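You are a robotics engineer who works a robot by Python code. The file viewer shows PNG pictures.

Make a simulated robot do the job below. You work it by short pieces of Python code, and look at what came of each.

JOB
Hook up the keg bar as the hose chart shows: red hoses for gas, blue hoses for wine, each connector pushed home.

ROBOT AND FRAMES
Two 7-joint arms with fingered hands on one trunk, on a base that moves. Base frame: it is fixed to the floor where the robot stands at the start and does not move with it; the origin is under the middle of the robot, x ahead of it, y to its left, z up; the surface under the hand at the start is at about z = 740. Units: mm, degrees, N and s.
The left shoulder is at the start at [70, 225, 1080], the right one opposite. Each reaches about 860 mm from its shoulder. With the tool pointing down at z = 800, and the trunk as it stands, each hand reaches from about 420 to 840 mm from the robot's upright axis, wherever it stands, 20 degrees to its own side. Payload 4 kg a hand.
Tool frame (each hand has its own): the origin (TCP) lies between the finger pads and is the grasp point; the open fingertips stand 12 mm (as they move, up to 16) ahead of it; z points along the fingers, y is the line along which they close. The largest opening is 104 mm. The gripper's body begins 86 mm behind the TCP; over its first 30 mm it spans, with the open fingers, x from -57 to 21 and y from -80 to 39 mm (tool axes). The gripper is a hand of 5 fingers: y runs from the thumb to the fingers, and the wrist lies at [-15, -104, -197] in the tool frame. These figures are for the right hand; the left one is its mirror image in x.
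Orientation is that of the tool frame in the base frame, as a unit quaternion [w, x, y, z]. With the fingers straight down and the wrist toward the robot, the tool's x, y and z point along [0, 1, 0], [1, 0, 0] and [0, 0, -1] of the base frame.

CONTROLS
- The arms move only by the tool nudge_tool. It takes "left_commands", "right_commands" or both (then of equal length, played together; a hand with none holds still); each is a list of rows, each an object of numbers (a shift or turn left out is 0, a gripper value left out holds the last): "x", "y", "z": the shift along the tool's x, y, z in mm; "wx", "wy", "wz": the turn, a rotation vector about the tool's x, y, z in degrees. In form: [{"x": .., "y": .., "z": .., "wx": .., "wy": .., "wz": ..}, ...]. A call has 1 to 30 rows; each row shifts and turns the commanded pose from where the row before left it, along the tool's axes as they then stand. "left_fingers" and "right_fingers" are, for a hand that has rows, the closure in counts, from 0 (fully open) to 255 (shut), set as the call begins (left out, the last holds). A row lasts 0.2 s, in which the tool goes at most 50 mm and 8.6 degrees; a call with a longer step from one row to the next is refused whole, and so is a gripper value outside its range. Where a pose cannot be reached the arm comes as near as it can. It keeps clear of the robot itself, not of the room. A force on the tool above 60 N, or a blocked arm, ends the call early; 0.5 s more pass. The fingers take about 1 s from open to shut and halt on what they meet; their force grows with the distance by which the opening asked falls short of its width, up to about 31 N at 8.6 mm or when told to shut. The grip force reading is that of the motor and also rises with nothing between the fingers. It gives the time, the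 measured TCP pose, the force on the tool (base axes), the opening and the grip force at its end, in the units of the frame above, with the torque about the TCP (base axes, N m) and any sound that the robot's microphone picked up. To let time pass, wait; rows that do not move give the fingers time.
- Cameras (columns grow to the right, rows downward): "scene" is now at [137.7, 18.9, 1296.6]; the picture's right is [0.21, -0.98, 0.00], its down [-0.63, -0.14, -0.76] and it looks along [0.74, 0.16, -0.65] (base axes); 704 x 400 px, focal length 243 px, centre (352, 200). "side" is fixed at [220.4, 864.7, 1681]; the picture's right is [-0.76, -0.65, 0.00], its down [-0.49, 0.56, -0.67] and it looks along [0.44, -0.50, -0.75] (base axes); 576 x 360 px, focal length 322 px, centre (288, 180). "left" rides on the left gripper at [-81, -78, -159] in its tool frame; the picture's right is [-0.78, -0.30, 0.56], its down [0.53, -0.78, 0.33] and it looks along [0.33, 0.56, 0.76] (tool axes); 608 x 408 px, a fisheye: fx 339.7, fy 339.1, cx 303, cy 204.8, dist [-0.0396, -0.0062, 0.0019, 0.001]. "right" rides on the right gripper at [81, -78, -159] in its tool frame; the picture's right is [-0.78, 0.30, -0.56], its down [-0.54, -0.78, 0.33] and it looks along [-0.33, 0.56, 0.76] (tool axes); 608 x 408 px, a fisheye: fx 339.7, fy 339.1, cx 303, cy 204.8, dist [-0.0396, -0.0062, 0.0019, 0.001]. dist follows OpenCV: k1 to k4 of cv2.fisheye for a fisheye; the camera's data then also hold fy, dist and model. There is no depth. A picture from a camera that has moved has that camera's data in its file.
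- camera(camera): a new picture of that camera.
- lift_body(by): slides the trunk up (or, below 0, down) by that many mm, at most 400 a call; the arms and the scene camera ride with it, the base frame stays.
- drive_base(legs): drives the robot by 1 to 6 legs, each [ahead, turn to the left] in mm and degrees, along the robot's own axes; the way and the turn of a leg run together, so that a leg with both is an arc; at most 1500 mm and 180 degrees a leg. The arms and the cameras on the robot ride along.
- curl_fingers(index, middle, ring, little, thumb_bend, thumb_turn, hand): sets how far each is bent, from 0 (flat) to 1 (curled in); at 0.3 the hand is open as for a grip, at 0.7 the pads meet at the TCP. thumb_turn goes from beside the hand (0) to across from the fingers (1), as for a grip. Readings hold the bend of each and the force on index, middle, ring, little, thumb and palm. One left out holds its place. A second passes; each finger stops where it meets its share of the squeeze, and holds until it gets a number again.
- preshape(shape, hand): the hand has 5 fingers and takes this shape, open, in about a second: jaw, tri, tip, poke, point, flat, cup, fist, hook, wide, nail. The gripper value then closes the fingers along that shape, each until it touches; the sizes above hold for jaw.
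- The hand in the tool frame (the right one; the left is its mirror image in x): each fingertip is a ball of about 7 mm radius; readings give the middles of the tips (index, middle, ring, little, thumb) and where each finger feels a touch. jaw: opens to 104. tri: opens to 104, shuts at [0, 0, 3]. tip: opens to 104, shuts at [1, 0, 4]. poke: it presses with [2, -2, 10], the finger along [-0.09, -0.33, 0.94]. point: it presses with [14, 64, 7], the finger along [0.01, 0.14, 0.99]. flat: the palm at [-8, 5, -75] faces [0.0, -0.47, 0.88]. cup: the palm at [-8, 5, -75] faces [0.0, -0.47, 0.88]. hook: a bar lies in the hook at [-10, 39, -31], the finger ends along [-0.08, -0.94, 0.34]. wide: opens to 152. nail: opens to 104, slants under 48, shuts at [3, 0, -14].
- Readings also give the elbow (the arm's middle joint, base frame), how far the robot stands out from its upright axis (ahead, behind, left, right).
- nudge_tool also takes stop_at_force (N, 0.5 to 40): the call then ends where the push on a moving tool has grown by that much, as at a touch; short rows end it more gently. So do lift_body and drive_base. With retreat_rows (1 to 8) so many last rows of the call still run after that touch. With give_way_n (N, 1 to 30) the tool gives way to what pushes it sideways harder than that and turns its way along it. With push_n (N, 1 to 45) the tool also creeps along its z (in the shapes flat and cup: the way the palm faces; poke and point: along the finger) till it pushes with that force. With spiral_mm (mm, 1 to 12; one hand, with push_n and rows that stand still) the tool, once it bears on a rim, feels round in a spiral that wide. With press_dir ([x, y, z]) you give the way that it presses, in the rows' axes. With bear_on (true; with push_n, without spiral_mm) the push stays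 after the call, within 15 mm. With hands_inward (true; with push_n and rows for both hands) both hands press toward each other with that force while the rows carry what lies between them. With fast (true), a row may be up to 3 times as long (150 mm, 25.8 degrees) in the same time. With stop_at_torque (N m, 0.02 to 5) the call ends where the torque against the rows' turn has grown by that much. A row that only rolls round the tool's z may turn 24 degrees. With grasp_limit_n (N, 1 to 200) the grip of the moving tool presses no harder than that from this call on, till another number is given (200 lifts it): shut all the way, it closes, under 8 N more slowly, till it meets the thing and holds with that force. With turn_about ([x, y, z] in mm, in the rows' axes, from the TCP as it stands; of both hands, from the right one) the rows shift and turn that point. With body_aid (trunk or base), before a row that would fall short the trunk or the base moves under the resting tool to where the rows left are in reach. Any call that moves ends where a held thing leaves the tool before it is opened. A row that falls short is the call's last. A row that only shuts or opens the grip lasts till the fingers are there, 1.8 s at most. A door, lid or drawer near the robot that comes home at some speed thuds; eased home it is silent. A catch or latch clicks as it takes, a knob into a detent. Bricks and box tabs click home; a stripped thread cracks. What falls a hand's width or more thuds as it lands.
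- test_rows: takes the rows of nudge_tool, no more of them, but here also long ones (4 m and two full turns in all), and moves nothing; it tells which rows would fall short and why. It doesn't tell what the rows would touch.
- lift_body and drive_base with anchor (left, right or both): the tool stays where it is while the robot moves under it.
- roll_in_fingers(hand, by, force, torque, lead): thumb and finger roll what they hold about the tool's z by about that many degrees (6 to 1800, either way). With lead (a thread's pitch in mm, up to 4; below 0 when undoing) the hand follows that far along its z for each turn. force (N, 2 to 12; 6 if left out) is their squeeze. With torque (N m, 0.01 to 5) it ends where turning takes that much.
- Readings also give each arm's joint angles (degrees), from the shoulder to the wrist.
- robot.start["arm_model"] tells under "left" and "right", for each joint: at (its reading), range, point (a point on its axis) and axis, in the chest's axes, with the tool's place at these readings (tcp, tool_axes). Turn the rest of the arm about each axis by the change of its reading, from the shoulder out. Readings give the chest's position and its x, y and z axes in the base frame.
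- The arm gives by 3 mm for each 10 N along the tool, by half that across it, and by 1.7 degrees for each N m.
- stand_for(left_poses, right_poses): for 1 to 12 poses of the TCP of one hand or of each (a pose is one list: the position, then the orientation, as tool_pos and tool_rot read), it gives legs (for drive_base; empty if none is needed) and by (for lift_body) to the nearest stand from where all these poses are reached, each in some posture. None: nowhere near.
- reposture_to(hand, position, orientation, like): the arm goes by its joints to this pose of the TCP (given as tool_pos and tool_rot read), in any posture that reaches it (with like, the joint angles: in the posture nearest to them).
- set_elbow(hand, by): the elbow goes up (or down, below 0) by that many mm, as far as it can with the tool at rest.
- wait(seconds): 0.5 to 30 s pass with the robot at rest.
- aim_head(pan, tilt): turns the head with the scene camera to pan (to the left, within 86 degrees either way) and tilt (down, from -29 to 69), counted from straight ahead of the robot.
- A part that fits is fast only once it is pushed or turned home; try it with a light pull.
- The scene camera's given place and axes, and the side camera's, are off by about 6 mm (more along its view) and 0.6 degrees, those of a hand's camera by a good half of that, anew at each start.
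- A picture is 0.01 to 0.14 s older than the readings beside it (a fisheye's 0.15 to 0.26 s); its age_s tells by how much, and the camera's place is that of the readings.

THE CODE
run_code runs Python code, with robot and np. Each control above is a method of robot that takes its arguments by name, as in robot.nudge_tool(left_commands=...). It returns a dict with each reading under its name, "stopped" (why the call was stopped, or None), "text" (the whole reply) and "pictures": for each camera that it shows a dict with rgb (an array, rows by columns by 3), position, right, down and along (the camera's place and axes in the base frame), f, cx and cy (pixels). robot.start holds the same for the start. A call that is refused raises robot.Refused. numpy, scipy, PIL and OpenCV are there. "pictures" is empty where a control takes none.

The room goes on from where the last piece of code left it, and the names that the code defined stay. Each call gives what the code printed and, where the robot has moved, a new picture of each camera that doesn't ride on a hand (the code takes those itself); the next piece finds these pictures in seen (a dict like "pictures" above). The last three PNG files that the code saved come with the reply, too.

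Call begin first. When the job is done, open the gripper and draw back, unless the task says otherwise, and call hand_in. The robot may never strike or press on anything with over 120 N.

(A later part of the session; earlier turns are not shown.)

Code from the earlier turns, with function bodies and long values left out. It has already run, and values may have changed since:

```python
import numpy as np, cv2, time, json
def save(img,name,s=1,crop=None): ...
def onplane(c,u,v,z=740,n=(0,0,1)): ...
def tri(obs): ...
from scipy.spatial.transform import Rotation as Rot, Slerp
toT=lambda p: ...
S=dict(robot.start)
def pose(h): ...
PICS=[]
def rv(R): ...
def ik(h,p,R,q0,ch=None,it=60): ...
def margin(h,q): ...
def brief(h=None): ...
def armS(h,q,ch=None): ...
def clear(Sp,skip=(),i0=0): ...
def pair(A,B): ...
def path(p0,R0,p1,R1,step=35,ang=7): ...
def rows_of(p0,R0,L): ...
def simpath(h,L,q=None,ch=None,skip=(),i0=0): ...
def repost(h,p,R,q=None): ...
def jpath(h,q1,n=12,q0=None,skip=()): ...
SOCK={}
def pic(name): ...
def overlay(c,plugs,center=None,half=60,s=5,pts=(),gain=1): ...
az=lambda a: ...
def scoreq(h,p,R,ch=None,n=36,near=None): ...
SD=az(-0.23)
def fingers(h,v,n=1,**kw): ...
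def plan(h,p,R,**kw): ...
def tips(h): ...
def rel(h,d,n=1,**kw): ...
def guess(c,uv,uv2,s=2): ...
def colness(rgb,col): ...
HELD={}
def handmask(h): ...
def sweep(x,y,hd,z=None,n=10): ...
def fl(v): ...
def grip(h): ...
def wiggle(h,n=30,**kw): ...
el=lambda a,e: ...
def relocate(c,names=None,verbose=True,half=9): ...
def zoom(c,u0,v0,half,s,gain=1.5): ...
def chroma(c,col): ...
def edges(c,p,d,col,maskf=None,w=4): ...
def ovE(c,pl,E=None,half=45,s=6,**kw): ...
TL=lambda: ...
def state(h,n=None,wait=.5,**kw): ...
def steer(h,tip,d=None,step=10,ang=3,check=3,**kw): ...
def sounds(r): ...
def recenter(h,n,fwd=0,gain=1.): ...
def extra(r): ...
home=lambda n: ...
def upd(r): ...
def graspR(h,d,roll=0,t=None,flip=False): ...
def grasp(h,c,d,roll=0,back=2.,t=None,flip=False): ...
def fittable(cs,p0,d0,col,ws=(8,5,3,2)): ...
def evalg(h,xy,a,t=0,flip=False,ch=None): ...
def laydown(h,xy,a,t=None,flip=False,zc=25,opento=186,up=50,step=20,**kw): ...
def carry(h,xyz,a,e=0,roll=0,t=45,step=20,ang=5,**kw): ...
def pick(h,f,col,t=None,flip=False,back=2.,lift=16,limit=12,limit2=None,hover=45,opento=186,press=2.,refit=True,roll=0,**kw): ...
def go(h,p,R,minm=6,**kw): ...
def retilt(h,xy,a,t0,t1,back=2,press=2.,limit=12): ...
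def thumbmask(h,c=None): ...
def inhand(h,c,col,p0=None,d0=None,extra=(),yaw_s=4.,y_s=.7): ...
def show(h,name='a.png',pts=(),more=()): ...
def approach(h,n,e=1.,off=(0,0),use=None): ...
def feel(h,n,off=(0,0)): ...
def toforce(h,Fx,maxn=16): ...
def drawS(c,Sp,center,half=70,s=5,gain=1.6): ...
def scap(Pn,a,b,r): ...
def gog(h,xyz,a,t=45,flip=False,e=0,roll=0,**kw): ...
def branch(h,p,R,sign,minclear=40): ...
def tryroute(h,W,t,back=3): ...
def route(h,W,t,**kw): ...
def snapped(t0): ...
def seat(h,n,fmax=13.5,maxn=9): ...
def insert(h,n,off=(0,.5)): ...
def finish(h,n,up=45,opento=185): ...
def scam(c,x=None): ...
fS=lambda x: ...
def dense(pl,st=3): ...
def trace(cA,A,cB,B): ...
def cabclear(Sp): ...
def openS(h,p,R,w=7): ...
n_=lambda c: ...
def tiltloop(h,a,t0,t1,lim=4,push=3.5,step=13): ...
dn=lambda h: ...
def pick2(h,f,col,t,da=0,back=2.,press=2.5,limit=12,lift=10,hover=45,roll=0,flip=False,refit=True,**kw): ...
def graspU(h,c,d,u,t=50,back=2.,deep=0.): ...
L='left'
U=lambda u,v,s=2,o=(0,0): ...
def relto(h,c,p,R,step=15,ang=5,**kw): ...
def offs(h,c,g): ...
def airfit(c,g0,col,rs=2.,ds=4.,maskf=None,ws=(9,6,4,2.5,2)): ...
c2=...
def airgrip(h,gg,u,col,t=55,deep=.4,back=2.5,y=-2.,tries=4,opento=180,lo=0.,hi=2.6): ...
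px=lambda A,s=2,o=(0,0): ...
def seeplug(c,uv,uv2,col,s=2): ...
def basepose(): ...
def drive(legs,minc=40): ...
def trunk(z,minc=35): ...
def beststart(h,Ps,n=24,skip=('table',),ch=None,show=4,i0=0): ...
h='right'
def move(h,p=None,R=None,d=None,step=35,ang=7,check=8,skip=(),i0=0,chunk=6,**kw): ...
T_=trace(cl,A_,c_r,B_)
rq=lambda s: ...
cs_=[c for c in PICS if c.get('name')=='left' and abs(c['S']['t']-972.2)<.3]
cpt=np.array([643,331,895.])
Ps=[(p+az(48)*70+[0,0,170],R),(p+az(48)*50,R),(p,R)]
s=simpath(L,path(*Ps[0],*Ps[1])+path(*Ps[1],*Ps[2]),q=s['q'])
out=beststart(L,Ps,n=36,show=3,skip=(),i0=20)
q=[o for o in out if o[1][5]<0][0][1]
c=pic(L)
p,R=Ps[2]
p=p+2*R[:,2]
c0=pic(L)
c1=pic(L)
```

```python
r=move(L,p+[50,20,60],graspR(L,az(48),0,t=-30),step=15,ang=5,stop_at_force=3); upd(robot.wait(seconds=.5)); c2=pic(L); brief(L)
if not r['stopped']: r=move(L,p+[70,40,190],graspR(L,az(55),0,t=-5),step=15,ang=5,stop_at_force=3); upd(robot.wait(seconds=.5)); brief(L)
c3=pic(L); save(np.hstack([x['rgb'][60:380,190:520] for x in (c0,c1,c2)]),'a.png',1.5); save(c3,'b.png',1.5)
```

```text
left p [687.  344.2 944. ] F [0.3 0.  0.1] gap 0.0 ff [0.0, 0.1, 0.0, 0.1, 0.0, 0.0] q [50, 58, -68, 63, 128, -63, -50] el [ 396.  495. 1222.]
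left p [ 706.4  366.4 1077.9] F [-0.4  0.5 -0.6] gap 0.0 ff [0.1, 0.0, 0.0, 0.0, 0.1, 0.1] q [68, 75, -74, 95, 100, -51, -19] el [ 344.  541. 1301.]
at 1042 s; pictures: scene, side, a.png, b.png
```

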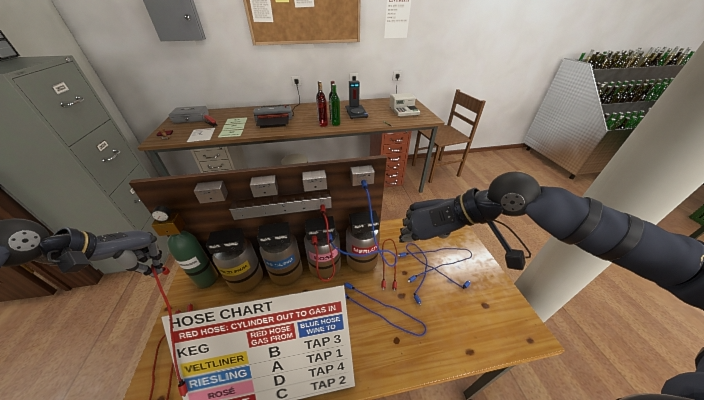

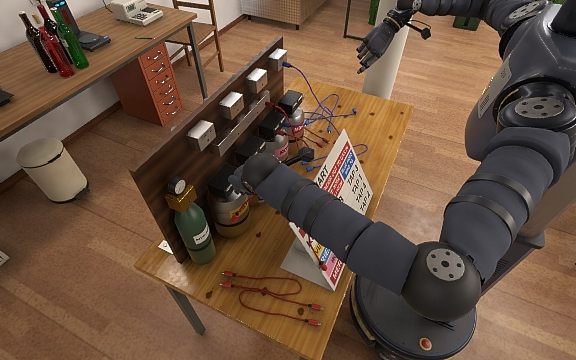

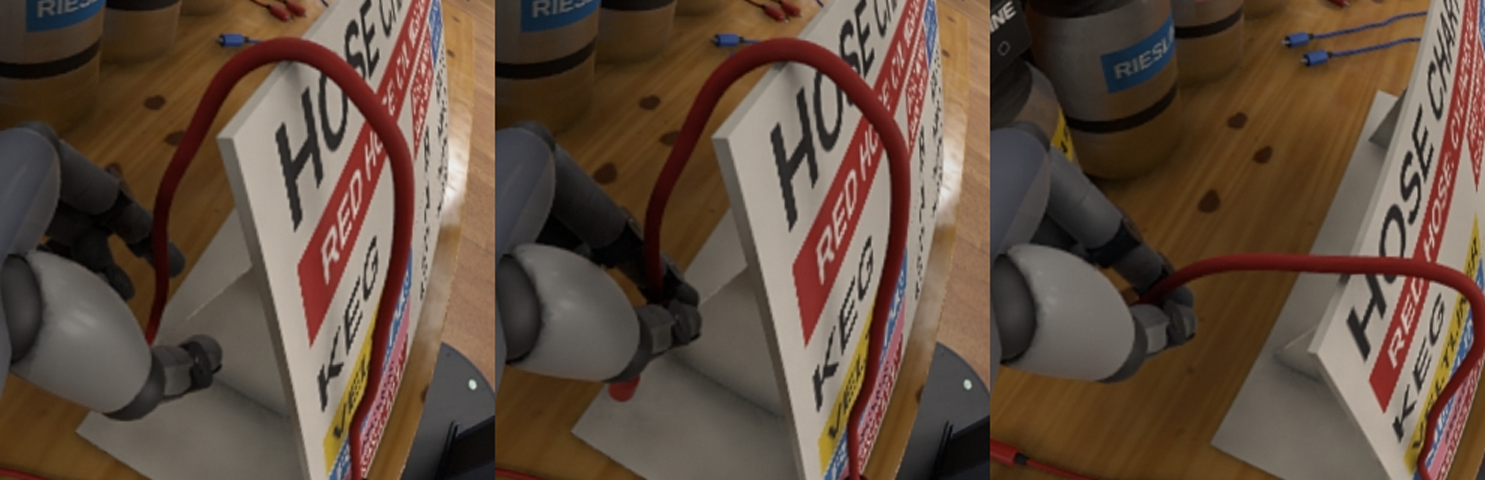

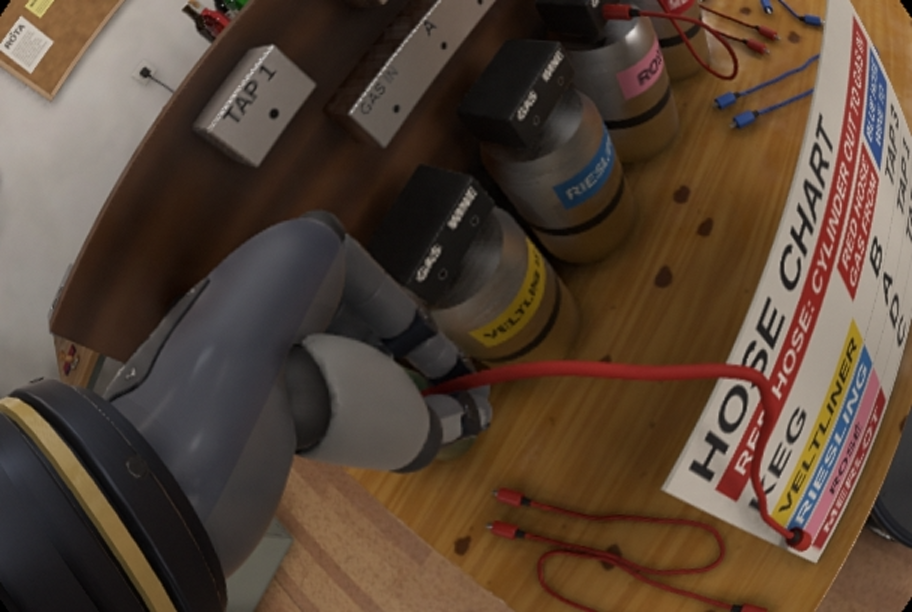

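```python
trunk(1430); upd(robot.wait(seconds=.5)); cs=scam(pic('scene')); cr=pic('right'); save(cs,'b.png',6,crop=(120,230,240,400)); save(cr,'a.png',2); brief(L)
Ps=[pose(L),(np.array([720,330,1330.]),graspR(L,az(55),-35,t=0)),(np.array([720,250,1450.]),graspR(L,az(55),-55,t=0)),(np.array([720,20,1450.]),graspR(L,az(55),-55,t=0))]
q=None
for a_,b_ in zip(Ps,Ps[1:]): s=simpath(L,path(*a_,*b_),q=q); q=s['q']; print(s)
out=beststart(L,Ps,n=36,show=5,skip=())
```

```text
chest 1434.0 None
left p [ 706.8  365.5 1172.7] F [ 0.1 -0.5  0.2] gap 0.0 ff [0.1, 0.0, 0.0, 0.0, 0.0, 0.0] q [66, 75, -72, 95, 100, -51, -19] el [ 342.  539. 1396.]
{'ok': True, 'clear': (139.3, 'cyl', 7), 'self': 257, 'pair': 515, 'margin': 33, 'q': array([ 64.2,  88.7, -64.2, 110.6, 123.6, -22.2, -36.2])}
{'ok': True, 'clear': (255.0, 'cyl', 1), 'self': 238, 'pair': 468, 'margin': 23, 'q': array([ 72.5,  85.8, -63.3, 121.3,  86.7,  -6.6,   7. ])}
{'ok': True, 'clear': (318.8, 'chart', 25), 'self': 188, 'pair': 259, 'margin': 14, 'q': array([ 67.3,  42.3, -55. , 128.5,  18.5, -50. ,  58.2])}
21.0 [ 72.  75. -80.  95. 101. -49. -20.] (147.5, 'cyl', 0) mg 14 self 188 [ 72.  44. -60. 128.  17. -49.  63.] ((116.9, 'cyl', 7), 254, 522)
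20.9 [ 49.  72. -50.  95.  94. -57. -18.] (147.5, 'cyl', 0) mg 14 self 186 [ 58.  36. -43. 128.  22. -54.  46.] ((116.8, 'cyl', 7), 250, 520)
20.8 [  99.   74. -113.   95.  110.  -42.  -23.] (147.5, 'cyl', 0) mg 14 self 188 [ 84.  48. -74. 128.  12. -46.  76.] ((115.8, 'cyl', 7), 254, 517)
20.8 [ 35.  67. -31.  95.  88. -64. -18.] (147.5, 'cyl', 0) mg 14 self 169 [ 52.  30. -37. 128.  24. -56.  37.] ((116.6, 'cyl', 7), 242, 514)
20.7 [ 29.  60. -18.  95.  81. -72. -19.] (147.5, 'cyl', 0) mg 14 self 146 [ 47.  24. -30. 128.  25. -60.  28.] ((116.9, 'cyl', 7), 229, 505)
at 1045 s; pictures: scene, side, b.png, a.png
```

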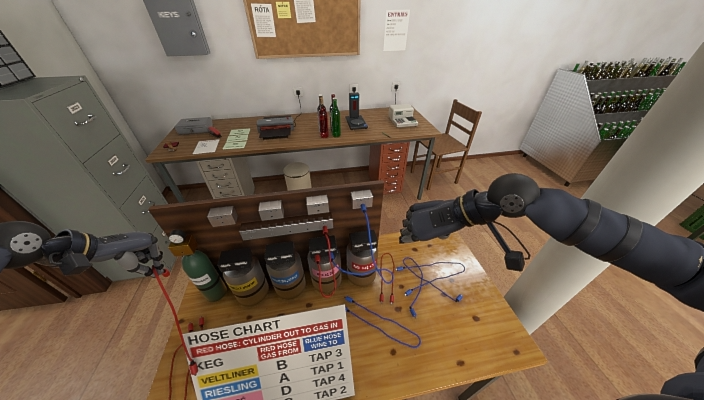

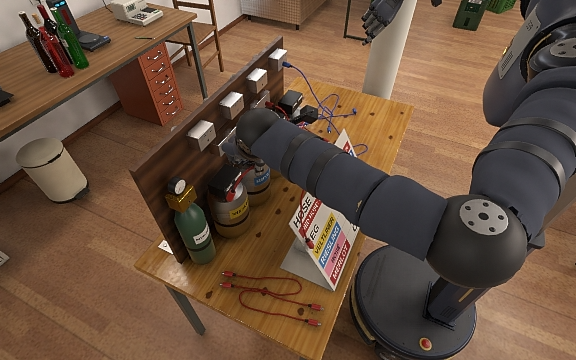

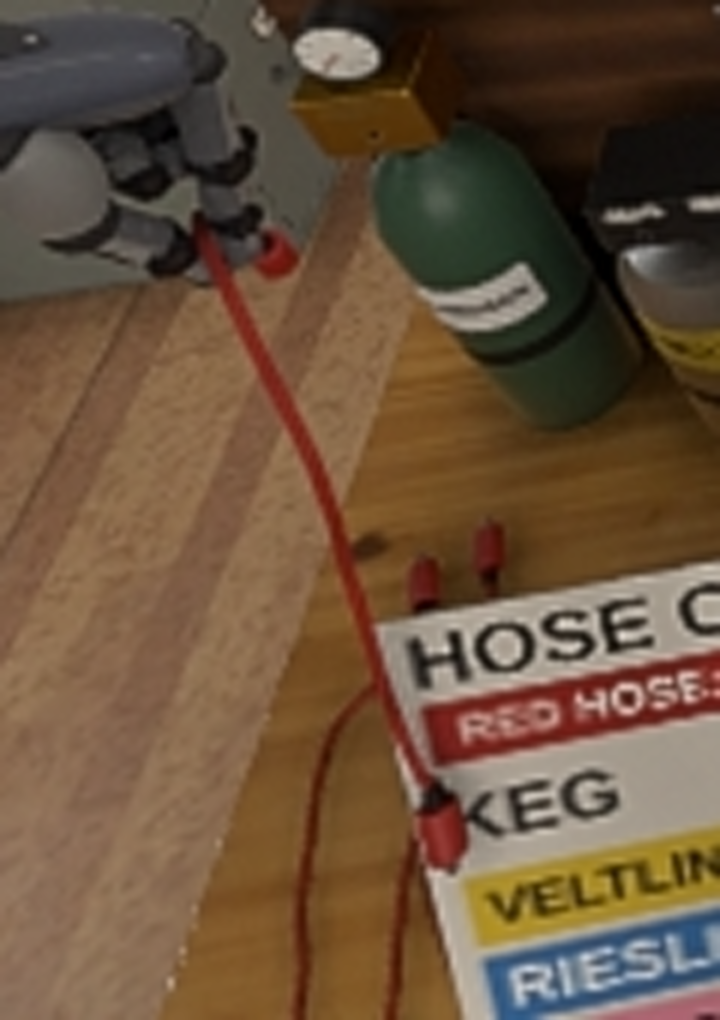

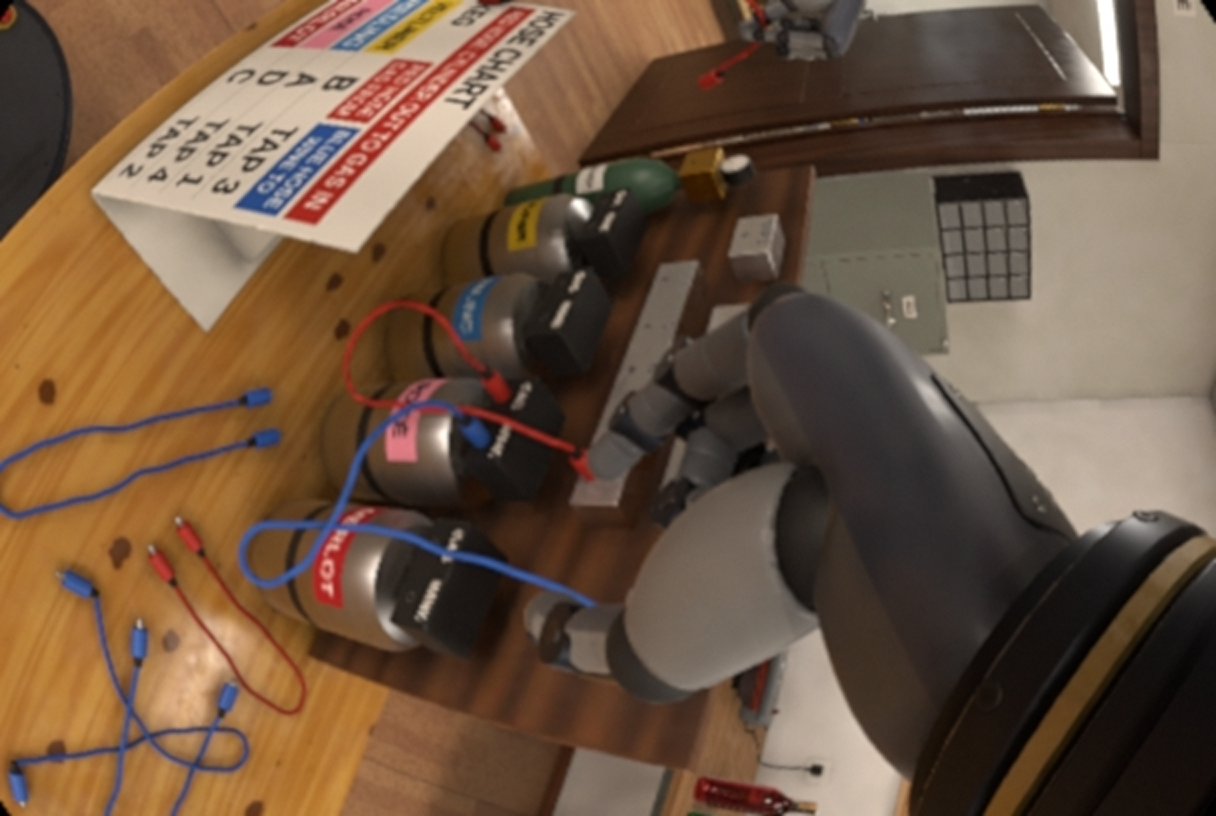

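```python
move(L,(670,355,1320),graspR(L,az(55),-30,t=0),step=14,ang=4); move(L,(700,300,1440),graspR(L,az(50),-45,t=0),step=14,ang=4); brief(L)
move(L,(735,60,1440),graspR(L,az(40),-45,t=0),step=14,ang=4); brief(L)
move(h,*graspU(h,np.array([690,-110,1110.]),(0,0,-1),az(-70),t=55)); upd(robot.wait(seconds=2)); brief(h)
cr=relocate(pic(h)); cs=scam(pic('scene')); save(cr,'a.png',2); save(cs,'b.png',4,crop=(200,100,400,340))
```

```text
left p [ 700.9  300.3 1441.3] F [ 0.4 -0.3 -0.5] gap 0.0 ff [0.0, 0.0, 0.1, 0.0, 0.0, 0.1] q [72, 90, -58, 114, 133, -25, -37] el [ 263.  555. 1441.]
left p [ 733.3   58.4 1440.3] F [ 0.5 -0.8  0.3] gap 0.0 ff [0.1, 0.0, 0.0, 0.0, 0.1, 0.0] q [84, 55, -69, 116, 68, -27, 25] el [ 449.  484. 1418.]
right p [ 692.3 -110.9 1115.6] F [0.  0.  0.8] gap 39.4 ff [0.0, 0.1, 0.0, 0.0, 0.1, 0.1] q [40, 48, -53, 102, 76, -45, 28] el [ 395. -460. 1266.]
reloc right ['T2', 'T3', 'A', 'B', 'C'] [-1.   0.3 -0.5] [1. 1. 2.] rms 0.14
at 1064 s; pictures: scene, side, a.png, b.png
```

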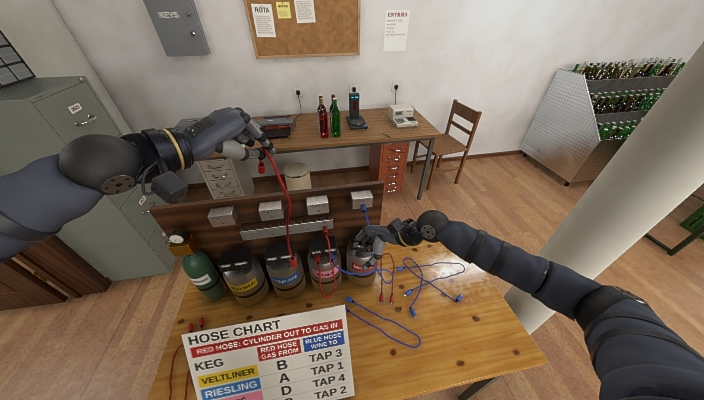

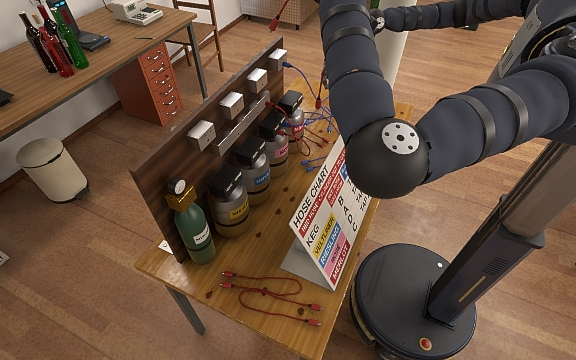

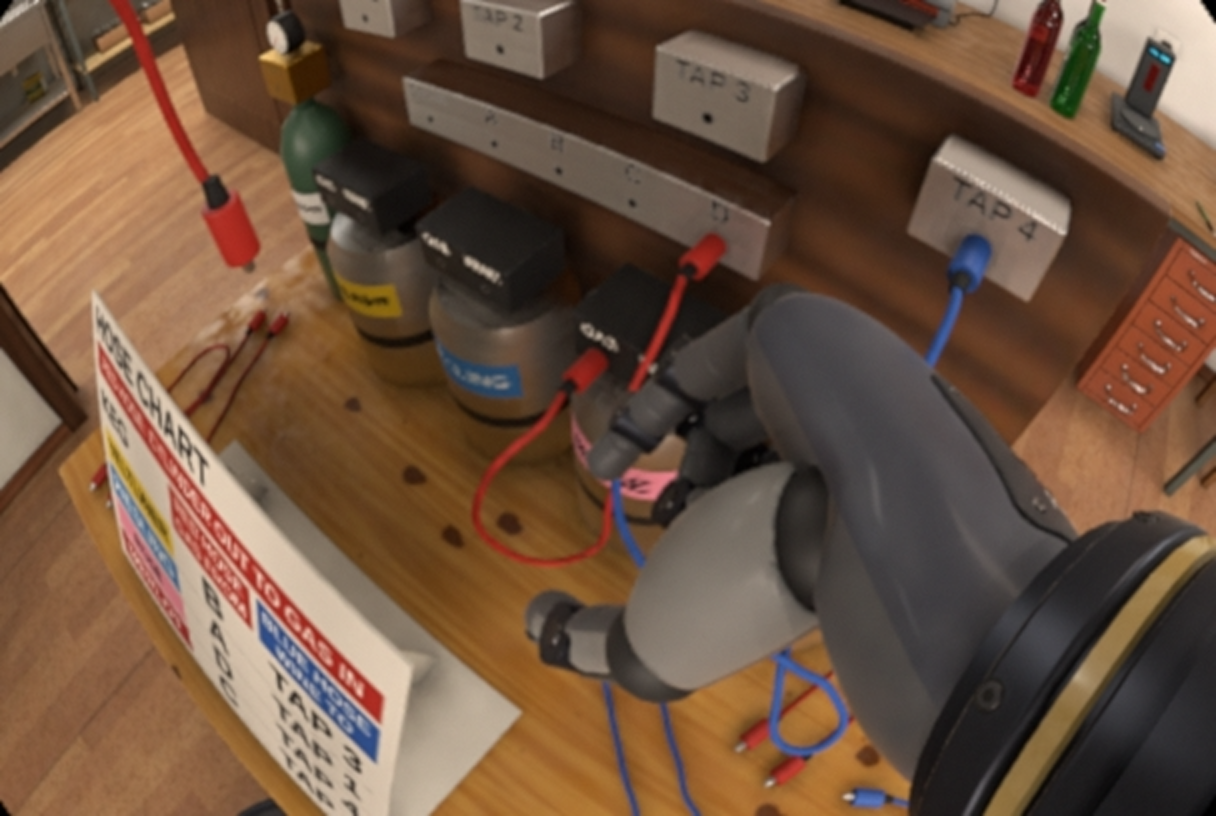

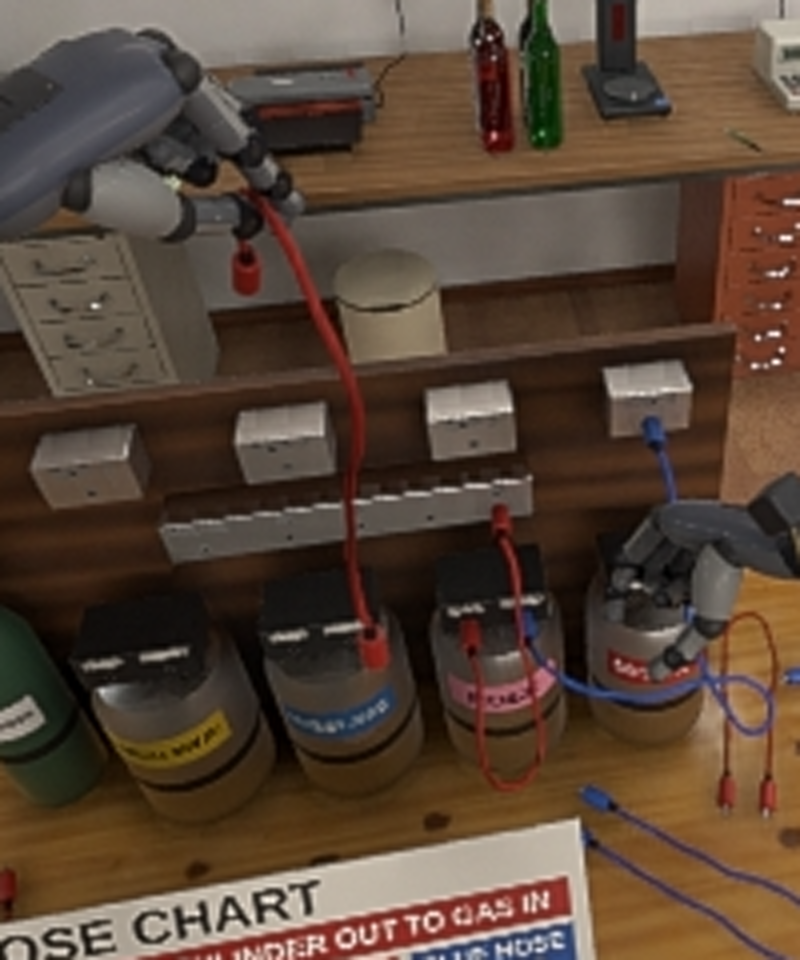

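```python
def airgrip(h,gg,u,col,t=55,deep=.4,back=2.5,y=-2.,tries=4,opento=178,lo=0.,hi=2.6,limit2=18):
    for k in range(tries):
        if k or abs(S[h+'_finger_gap']-31)>3: fingers(h,opento,5)
        upd(robot.wait(seconds=1.)); c2=pic(h); g2=airfit(c2,gg,col,rs=4,ds=5); gg=g2[:2]
        for i in range(7):
            o=offs(h,c2,g2); print('  ',round(g2[2],2),len(g2[3]),o)
            if g2[2]>.7 or len(g2[3])<22: save(ovE(c2,g2[:2],g2[3],gain=1.3),'a.png'); raise Exception('fit doubtful')
            if abs(o['deep']-deep)<.6 and abs(o['ahead']-back)<2 and abs(o['y']-y)<2 and abs(o['yaw'])<5 and abs(o['t']-t)<5: break
            p,R=graspU(h,gg[0],gg[1],u,t=t,deep=deep,back=back); tp=c2['tool'][0]
            if abs(o['yaw'])<4 and abs(o['t']-t)<4:
                R=c2['tool'][1]; dl=R.T@gg[1]; sg=1 if h=='left' else -1; p=gg[0]-R@(np.array([0,0,3.3])+back*dl+deep*np.array([sg*dl[2],0,-sg*dl[0]]))
            p=p-R[:,1]*(y+.3); e=p-tp; n=np.linalg.norm(e); p=tp+e*max(.6,(n-1.2)/n)
            relto(h,c2,p,R); upd(robot.wait(seconds=.6)); c2=pic(h); g2=airfit(c2,gg,col,rs=3,ds=4); gg=g2[:2]
        fingers(h,255,8,grasp_limit_n=12)
        tp,R=c2['tool']; HELD[h]=dict(col=col,c=R.T@(gg[0]-tp),d=R.T@gg[1]); H=state(h); grip(h)
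        save(np.hstack([ovE(c2,g2[:2],g2[3],gain=1.3),ovE(H['cam'],(H['p'],H['dw']),H['E'],gain=1.3)]),'a.png')
        if lo<=H['deep']<=hi and S[h+'_finger_gap']>8. and S[h+'_finger forces'][0]>8: fingers(h,255,1,grasp_limit_n=limit2); return True
        deep+=float(np.clip((1.3-H['deep'])*.25,-.6,.6))
    return False
def locair(ca,uva,cb,uvb,col,d0=(0,0,-1.)):
    p0,e=tri([(ca,*uva),(cb,*uvb)]); g=airfit(ca,(p0,np.array(d0,float)),col,rs=3,ds=30); print('tri',p0,e,'fit',g[0],g[1],round(g[2],2),len(g[3])); return g
def takeair(h,g,u,col,t=55,off=45,**kw):
    P=graspU(h,g[0],g[1],u,t=t); fingers(h,178,1); r=move(h,P[0]+u*off,P[1]); upd(robot.wait(seconds=.7)); c1=pic(h)
    g1=airfit(c1,g[:2],col,rs=8,ds=15,ws=(14,9,6,4,2.5,2)); print('near',g1[0],g1[1],round(g1[2],2),len(g1[3]))
    if g1[2]>.6 or len(g1[3])<35: save(ovE(c1,g1[:2],g1[3],half=70,s=4),'a.png'); raise Exception('fit doubtful')
    P=graspU(h,g1[0],g1[1],u,t=t,deep=.4,back=2.5); s=simpath(h,path(*pose(h),*P))
    if s['clear'][0]<8 or s['pair']<5: raise Exception(str(s))
    relto(h,c1,P[0]+P[1][:,1]*1.5,P[1]); return airgrip(h,g1[:2],u,col,t=t,**kw)
g=locair(cr,U(231,229),cs,U(374,648,4,(200,100)),'r')
u=az(-70); print(plan(h,*graspU(h,g[0],g[1],u))['margin'])
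print(takeair(h,g,u,'r'))
```

```text
tri [ 687.    58.  1154.1] [0.4, 0.4] fit [ 686.2   56.  1155.4] [-0. -0. -1.] 0.23 59
right plan {'ok': True, 'clear': (118.0, 'chart', 1), 'self': 150, 'pair': 123, 'margin': 40, 'q': array([ 47.5,  27. , -58.3, 102.3,  55.1, -53.6,  53.1])} best (41.702250910460805, array([ 42. ,  23.4, -50.6, 102.3,  52.8, -58.8,  48.5]))
40
near [ 683.3   47.7 1164.6] [ 0.  0. -1.] 0.17 63
   0.29 61 {'t': 55.1, 'yaw': -0.4, 'ahead': 1.1, 'deep': -3.0, 'y': -0.7}
   0.36 59 {'t': 54.7, 'yaw': -1.2, 'ahead': 3.6, 'deep': -2.5, 'y': -1.1}
   0.25 60 {'t': 55.1, 'yaw': -0.7, 'ahead': 2.7, 'deep': 0.3, 'y': -2.2}
inhand n 22 rms 0.55 t 56.3 yaw 4.9 ahead 3.6 deep 1.3 az 36.9 el -83.8 gap 10.3
right t 1076.7 gap 10.3 [12.0, 0.1, 0.0, 0.0, 12.0, 0.0] tips [[-0.1, 12.9, 3.8], [-8.4, -2.0, -57.5], [1.3, -10.6, 3.2]] touch [[0.5, 10.2, 4.1], None, None, None, [1.3, -6.1, 2.9]]
True
at 1077 s; pictures: scene, side, a.png
```

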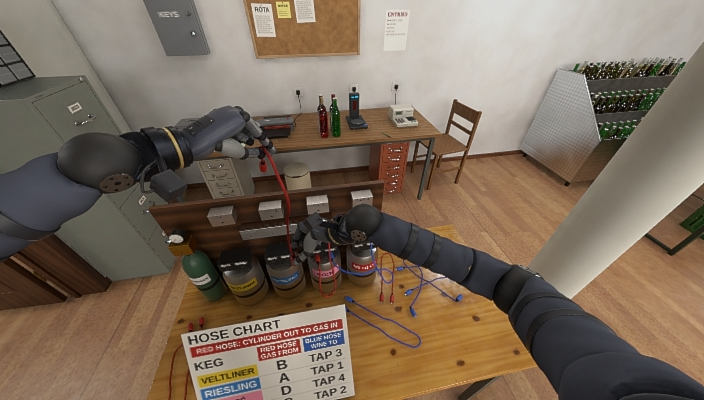

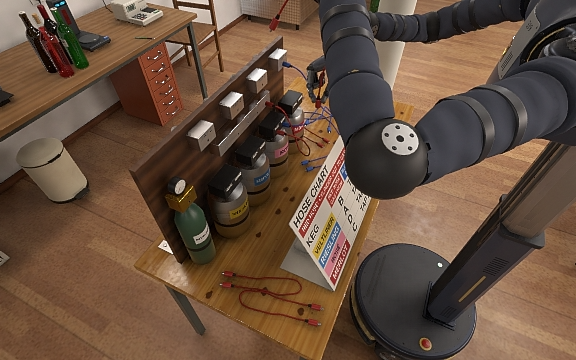

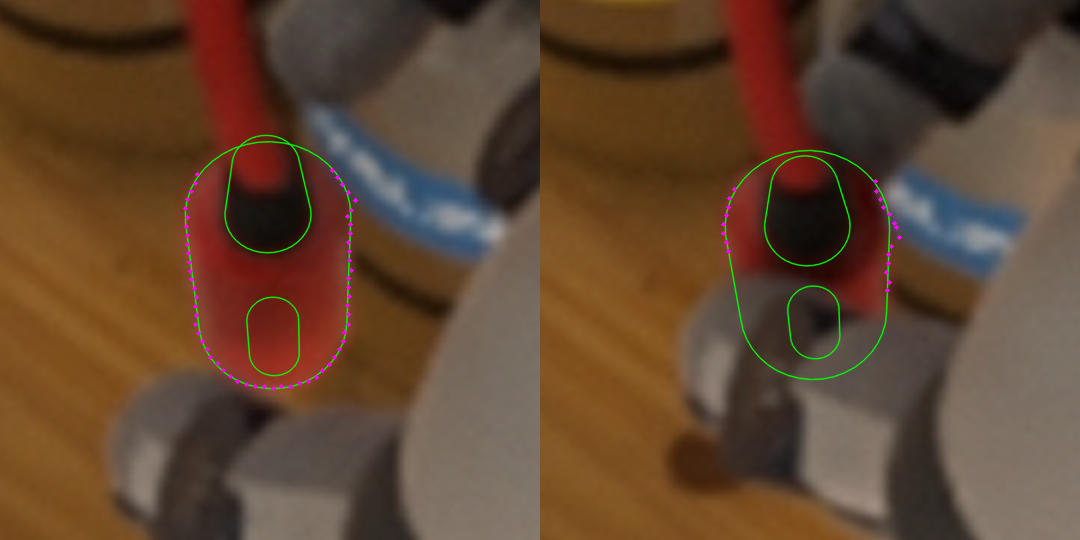

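```python
def move2(PLf,PRt,step=25,ang=6,check=8,chunk=5,dry=False,q0=None,pr=None,**kw):
    T={'left':PLf,'right':PRt}; P0=pr or {k:pose(k) for k in T}
    n=max(len(path(*P0[k],np.array(T[k][0],float),T[k][1],step,ang)) for k in T); Ls={}
    for k in T:
        p0,R0=P0[k]; w=rv(R0.T@T[k][1]); Ls[k]=[(p0+(np.array(T[k][0])-p0)*i/n,R0@Rot.from_rotvec(w*i/n).as_matrix()) for i in range(1,n+1)]
    def sim(i0):
        q={k:np.array(S[k+'_joint angles']) if q0 is None else q0[k] for k in T}; w=(1e9,); pc=1e9; mg={k:1e9 for k in T}; ok=True
        for i in range(i0,n):
            A={}
            for k in T:
                q[k],o=ik(k,*Ls[k][i],q[k],None); ok&=o; A[k]=armS(k,q[k]); w=min(w,clear(A[k],i0=2)+(k,),key=lambda a:a[0]); mg[k]=min(mg[k],round(margin(k,q[k])))
            pc=min(pc,pair(A['left'][:-3],A['right'][:-3]))
        return dict(ok=ok,clear=w,pair=round(pc),mg=mg,q=q)
    if dry: return sim(0)
    rows={k:rows_of(*P0[k],Ls[k]) for k in T}
    for i in range(0,n,chunk):
        s=sim(i)
        if s['clear'][0]<check or s['pair']<10: raise Exception('clearance %s'%s)
        r=upd(robot.nudge_tool(left_commands=rows['left'][i:i+chunk],right_commands=rows['right'][i:i+chunk],**kw))
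        if r['stopped']: raise Exception('STOP '+r['stopped'])
        if 'out of reach' in r['text'] and max(np.linalg.norm(pose(k)[0]-Ls[k][min(i+chunk,n)-1][0]) for k in T)>8: brief(); raise Exception('out of reach')
        if max(np.linalg.norm(S[k+'_force']) for k in T)>3.5: brief(); raise Exception('pull')
    print('L',pose('left')[0].round(),np.round(S['left_joint angles']).astype(int).tolist(),S['left_finger_gap'],'R',pose('right')[0].round(),np.round(S['right_joint angles']).astype(int).tolist(),S['right_finger_gap'])
def dry2(Ws):
    q=None; pr=None
    for a,b in Ws:
        s=move2(a,b,dry=True,q0=q,pr=pr); q=s['q']; pr={'left':(np.array(a[0],float),a[1]),'right':(np.array(b[0],float),b[1])}
        print(s['ok'],s['clear'],'pair',s['pair'],s['mg'],{k:v.round().astype(int).tolist() for k,v in q.items()},'dist',round(np.linalg.norm(np.array(a[0])-b[0])))
GP=lambda h,xyz,a,e=0,ro=0,t=55:grasp(h,xyz,el(a,e),ro,t=t,back=3)
HP=lambda h,xyz,a,ro=-45,t=0:(np.array(xyz,float),graspR(h,az(a),ro,t=t))
Ws=[(HP(L,(720,140,1340),40),GP(h,(720,30,1130),-10,-45,35)),(HP(L,(700,170,1230),35),GP(h,(780,25,1060),0,0,0)),(HP(L,(720,170,1190),35),GP(h,(858,25.5,1038.5),0,1,0))]
dry2(Ws)
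```

```text
True (139.7, 'chart', 2, 'right') pair 54 {'left': 25, 'right': 30} {'left': [73, 70, -76, 118, 99, -10, -15], 'right': [74, 7, -79, 71, 79, -81, -47]} dist 232
True (67.1, 'chart', 18, 'right') pair 67 {'left': 26, 'right': 33} {'left': [28, 66, -41, 111, 137, -20, -72], 'right': [46, 24, -75, 91, 13, -30, -24]} dist 234
True (30.3, 'plugs', 10, 'right') pair 141 {'left': 27, 'right': 40} {'left': [26, 59, -40, 104, 137, -24, -78], 'right': [54, 17, -81, 69, 23, -16, -28]} dist 246
at 1077 s; pictures: none, as the robot has not moved
```

```python
Ws[0]=(Ws[0][0],GP(h,(720,30,1130),-10,-45,-35)); dry2(Ws)
for w in Ws[:2]: move2(*w)
H=state(h,'C'); move(L,*Ws[2][0]); steer(h,SOCK['C']-22*SD,el(-.23,1),step=25); H=state(h,'C'); show(h,pts=[SOCK['C']]); save(H['cam'],'b.png',1.5); print(toT(S['left_force']))
```

```text
True (137.5, 'chart', 10, 'right') pair 129 {'left': 25, 'right': 38} {'left': [74, 70, -76, 118, 99, -9, -15], 'right': [51, 32, -71, 105, 35, -37, 22]} dist 233
True (67.1, 'chart', 18, 'right') pair 139 {'left': 26, 'right': 40} {'left': [29, 66, -41, 111, 137, -20, -72], 'right': [55, 26, -87, 91, 6, -28, -7]} dist 234
True (30.3, 'plugs', 10, 'right') pair 141 {'left': 27, 'right': 41} {'left': [26, 59, -40, 104, 137, -24, -78], 'right': [60, 18, -90, 69, 11, -14, -8]} dist 246
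L [ 720.  140. 1341.] [72, 70, -74, 118, 99, -10, -15] 0.0 R [ 719.   31. 1135.] [51, 32, -70, 105, 34, -37, 22] 9.2
L [ 701.  170. 1227.] [27, 64, -39, 110, 136, -21, -72] 0.0 R [ 774.   24. 1060.] [54, 26, -86, 91, 6, -28, -7] 9.3
inhand n 24 rms 0.20 t 55.8 yaw 2.4 ahead 4.9 deep 0.5 az 2.4 el -1.2 gap 9.3
   tip-sock: along -101.1 left -0.3 up 22.2 reloc [ 1.7 -0.9  1.5] F [ 0.1 -0.9 -0.2] ff 18.1
inhand n 24 rms 0.18 t 55.6 yaw 2.0 ahead 4.9 deep 0.5 az -0.5 el 1.2 gap 9.1
   tip-sock: along -21.8 left -0.2 up 1.4 reloc [ 1.4 -0.7  0.5] F [-0.3  0.1 -0.6] ff 18.1
[-1.  -0.9 -0.7]
at 1087 s; pictures: scene, side, a.png, b.png
```

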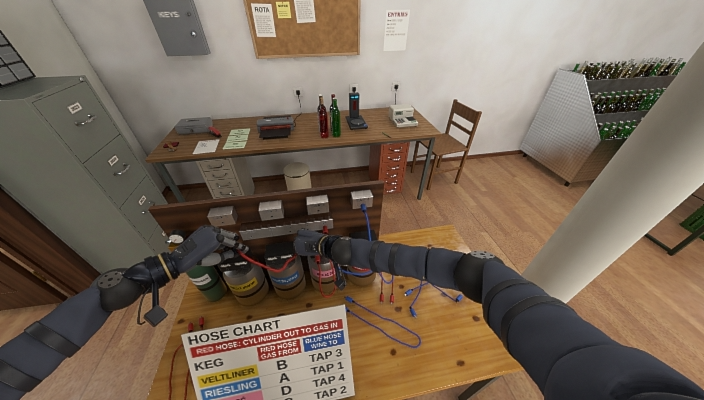

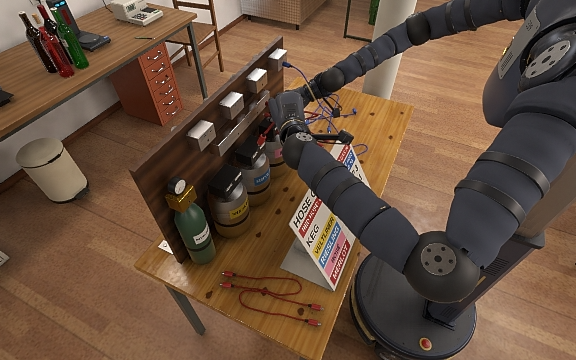

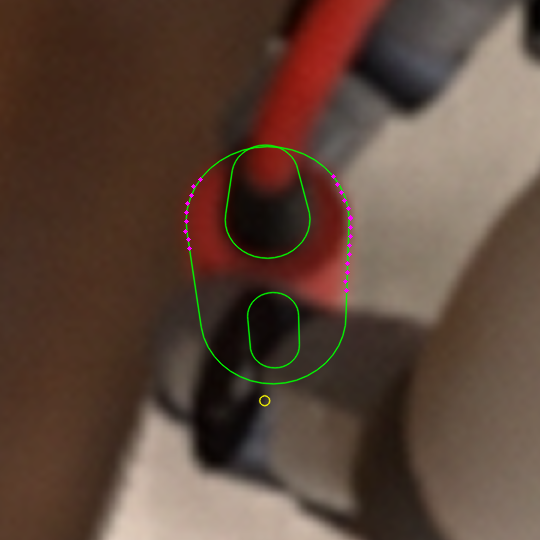

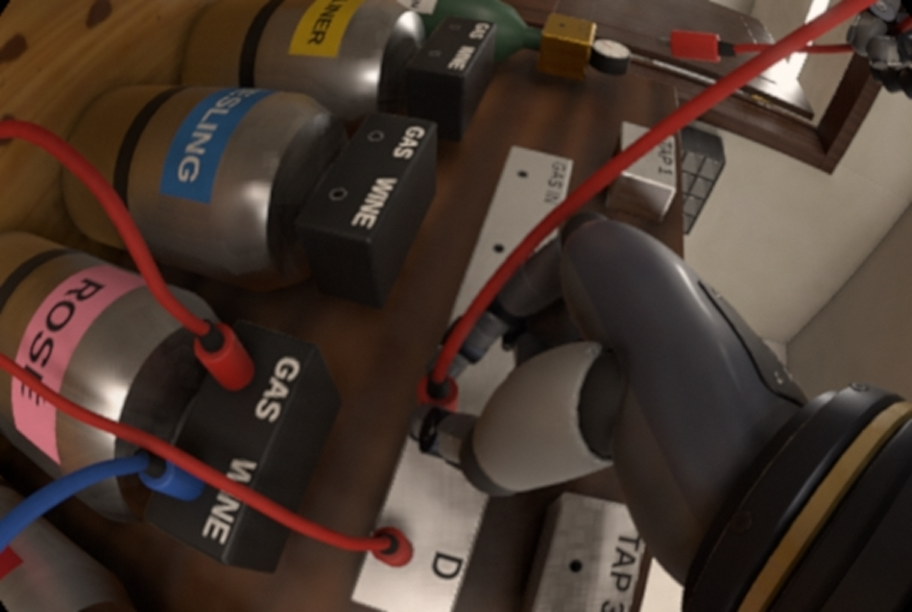

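```python
move(L,d=(20,-12,-12)); H=state(h,'C'); ok=insert(h,'C')
if ok: finish(h,'C',up=30); print(toT(S['left_force']))
```

```text
inhand n 23 rms 0.32 t 56.8 yaw 3.7 ahead 3.9 deep 0.7 az 1.2 el 0.1 gap 9.1
   tip-sock: along -23.0 left 0.4 up 1.8 reloc [0.2 0.6 1.9] F [-0.6  0.7  0.3] ff 18.0
inhand n 24 rms 0.30 t 57.7 yaw 5.1 ahead 2.6 deep 0.7 az 0.9 el 0.3 gap 9.1
   tip-sock: along -13.5 left 0.7 up -0.2 reloc [ 0.5 -0.2  1.2] F [-0.1  1.   0.6] ff 18.0
inhand n 24 rms 0.21 t 57.5 yaw 0.5 ahead 6.1 deep 1.3 az -3.8 el 0.4 gap 9.0
   tip-sock: along -1.0 left -1.7 up 1.0 reloc [ 0.8 -0.6  1.1] F [-0.8 -0.4 -0.5] ff 17.8
   clearance at home (17.5, 'plugs', 10)
   feel: stopped in row 9 (ri [-0.4 -1.1  0.9]
inhand n 24 rms 0.18 t 55.2 yaw -0.1 ahead 6.1 deep 0.8 az -4.4 el 2.8 gap 9.1
   tip-sock: along 2.5 left 0.8 up 1.0 reloc [ 1.2 -0.3  1.5] F [-1.  -0.5 -0.7] ff 17.6
   off 1.9 -1.3 fw 3.5
inhand n 25 rms 0.20 t 57.0 yaw 0.9 ahead 5.6 deep 1.5 az -3.3 el 0.9 gap 9.2
   tip-sock: along 2.5 left 0.7 up 0.5 reloc [ 1.4 -0.5  1.5] F [-5.5  0.7 -0.3] ff 18.2
   off 1.4 -0.4 fw 3.5
inhand n 26 rms 0.22 t 57.5 yaw 1.4 ahead 5.0 deep 1.3 az -2.7 el 0.2 gap 9.2
   tip-sock: along 3.1 left 0.8 up -0.1 reloc [ 0.9 -0.2  1.3] F [-8.1 -0.1  0.1] ff 18.7
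   off 1.1 -0.1 fw 2.9
inhand n 26 rms 0.21 t 57.4 yaw 1.0 ahead 4.8 deep 1.2 az -2.9 el 0.4 gap 9.2
   tip-sock: along 3.8 left 0.5 up 0.2 reloc [ 0.7 -0.2  1. ] F [-9.2  0.5 -0.2] ff 19.2
  >> 1103.9 ['heard: snap']
   off 1.1 -0.2 fw 2.6
inhand n 24 rms 0.20 t 55.3 yaw 1.1 ahead 5.7 deep 1.2 az -2.8 el 2.4 gap 9.2
   tip-sock: along 8.9 left -0.3 up 0.8 reloc [0.8 0.1 1.3] F [-9.1  1.5 -0.5] ff 19.6
snapped True
inhand n 22 rms 0.22 t 56.5 yaw 3.2 ahead 4.3 deep 1.7 az -0.9 el 1.4 gap 8.9
   tip-sock: along 6.7 left -1.6 up 1.0 reloc [ 0.9 -0.2  1.4] F [ 2.6  1.6 -0.1] ff 17.8
pull test [2.1 1.2 0.1] 6.7
[ 0.2 -0.4 -0.4]
at 1114 s; pictures: scene, side, a.png
```

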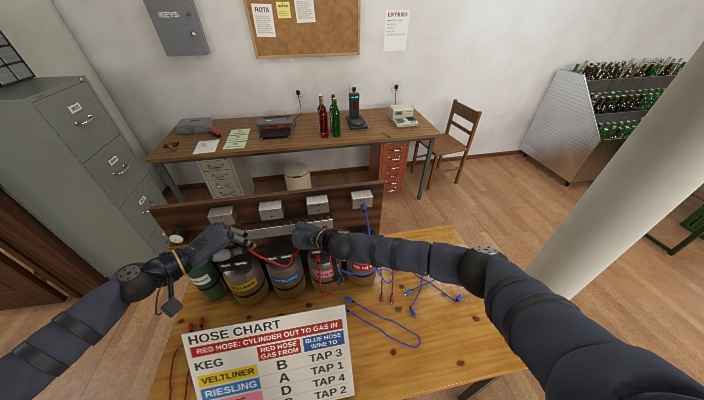

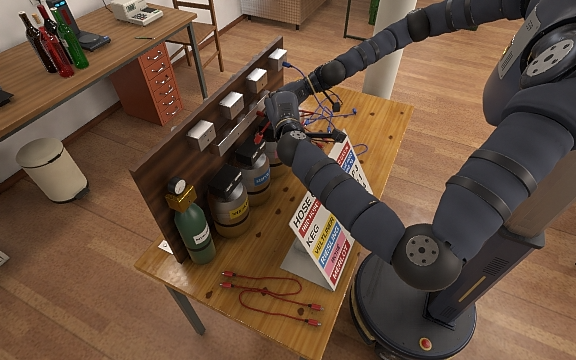

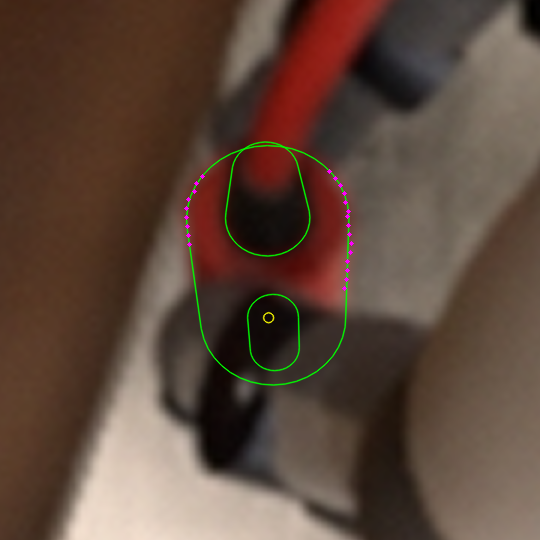

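```python
r=rel(h,(-10,-25,35),3,stop_at_force=3); move(h,d=(-90,-110,30)); upd(robot.wait(seconds=.5)); cr=relocate(pic(h)); save(cr,'a.png',2)
def sockeval(n,ts=(55,),ros=(-60,-45,-30,-15,0,15,30,45,60),ch=None):
    for hh in('left','right'):
      for t in ts:
        row=[]
        for ro in ros:
            P=grasp(hh,home(n)[0],SD,ro,t=t,back=3); A=openS(hh,*P,w=3); cc=cabclear(A)
            row.append((ro,round(clear(A,('plugs',),i0=2)[0]),min([v[0] for v in cc.values()]),round(scoreq(hh,*P,ch=ch,n=18)[0])))
        print(n,hh,t,row)
sockeval('G4'); sockeval('W4')
```

```text
reloc right ['T2', 'A', 'B', 'W2', 'G2', 'G4', 'W4'] [ 0.3 -0.2  1.8] [4. 0. 1.] rms 0.11
G4 left 55 [(-60, 11, -15, -99), (-45, -11, -14, -99), (-30, -12, 2, -99), (-15, 0, 3, 18), (0, -8, -5, 18), (15, -2, -9, 13), (30, 15, -19, 4), (45, 8, -9, -99), (60, 2, 0, -99)]
G4 right 55 [(-60, 4, -11, -99), (-45, 10, -16, -99), (-30, 18, -14, 45), (-15, 22, -1, 45), (0, 23, -1, 45), (15, 24, -2, 45), (30, 23, 0, 45), (45, 20, 5, 45), (60, 14, 5, 41)]
W4 left 55 [(-60, 4, -17, -99), (-45, -11, -8, -99), (-30, -12, -10, -99), (-15, 16, -13, -99), (0, 24, 0, -99), (15, 24, 6, -99), (30, 24, -3, -99), (45, 20, -5, -99), (60, 14, 6, -99)]
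W4 right 55 [(-60, 18, 10, -99), (-45, 22, 3, -99), (-30, 22, -7, 41), (-15, 22, -11, 45), (0, 22, -9, 45), (15, 22, -14, 45), (30, 15, -1, 45), (45, 8, 7, 45), (60, 2, -1, 45)]
at 1118 s; pictures: scene, side, a.png
```

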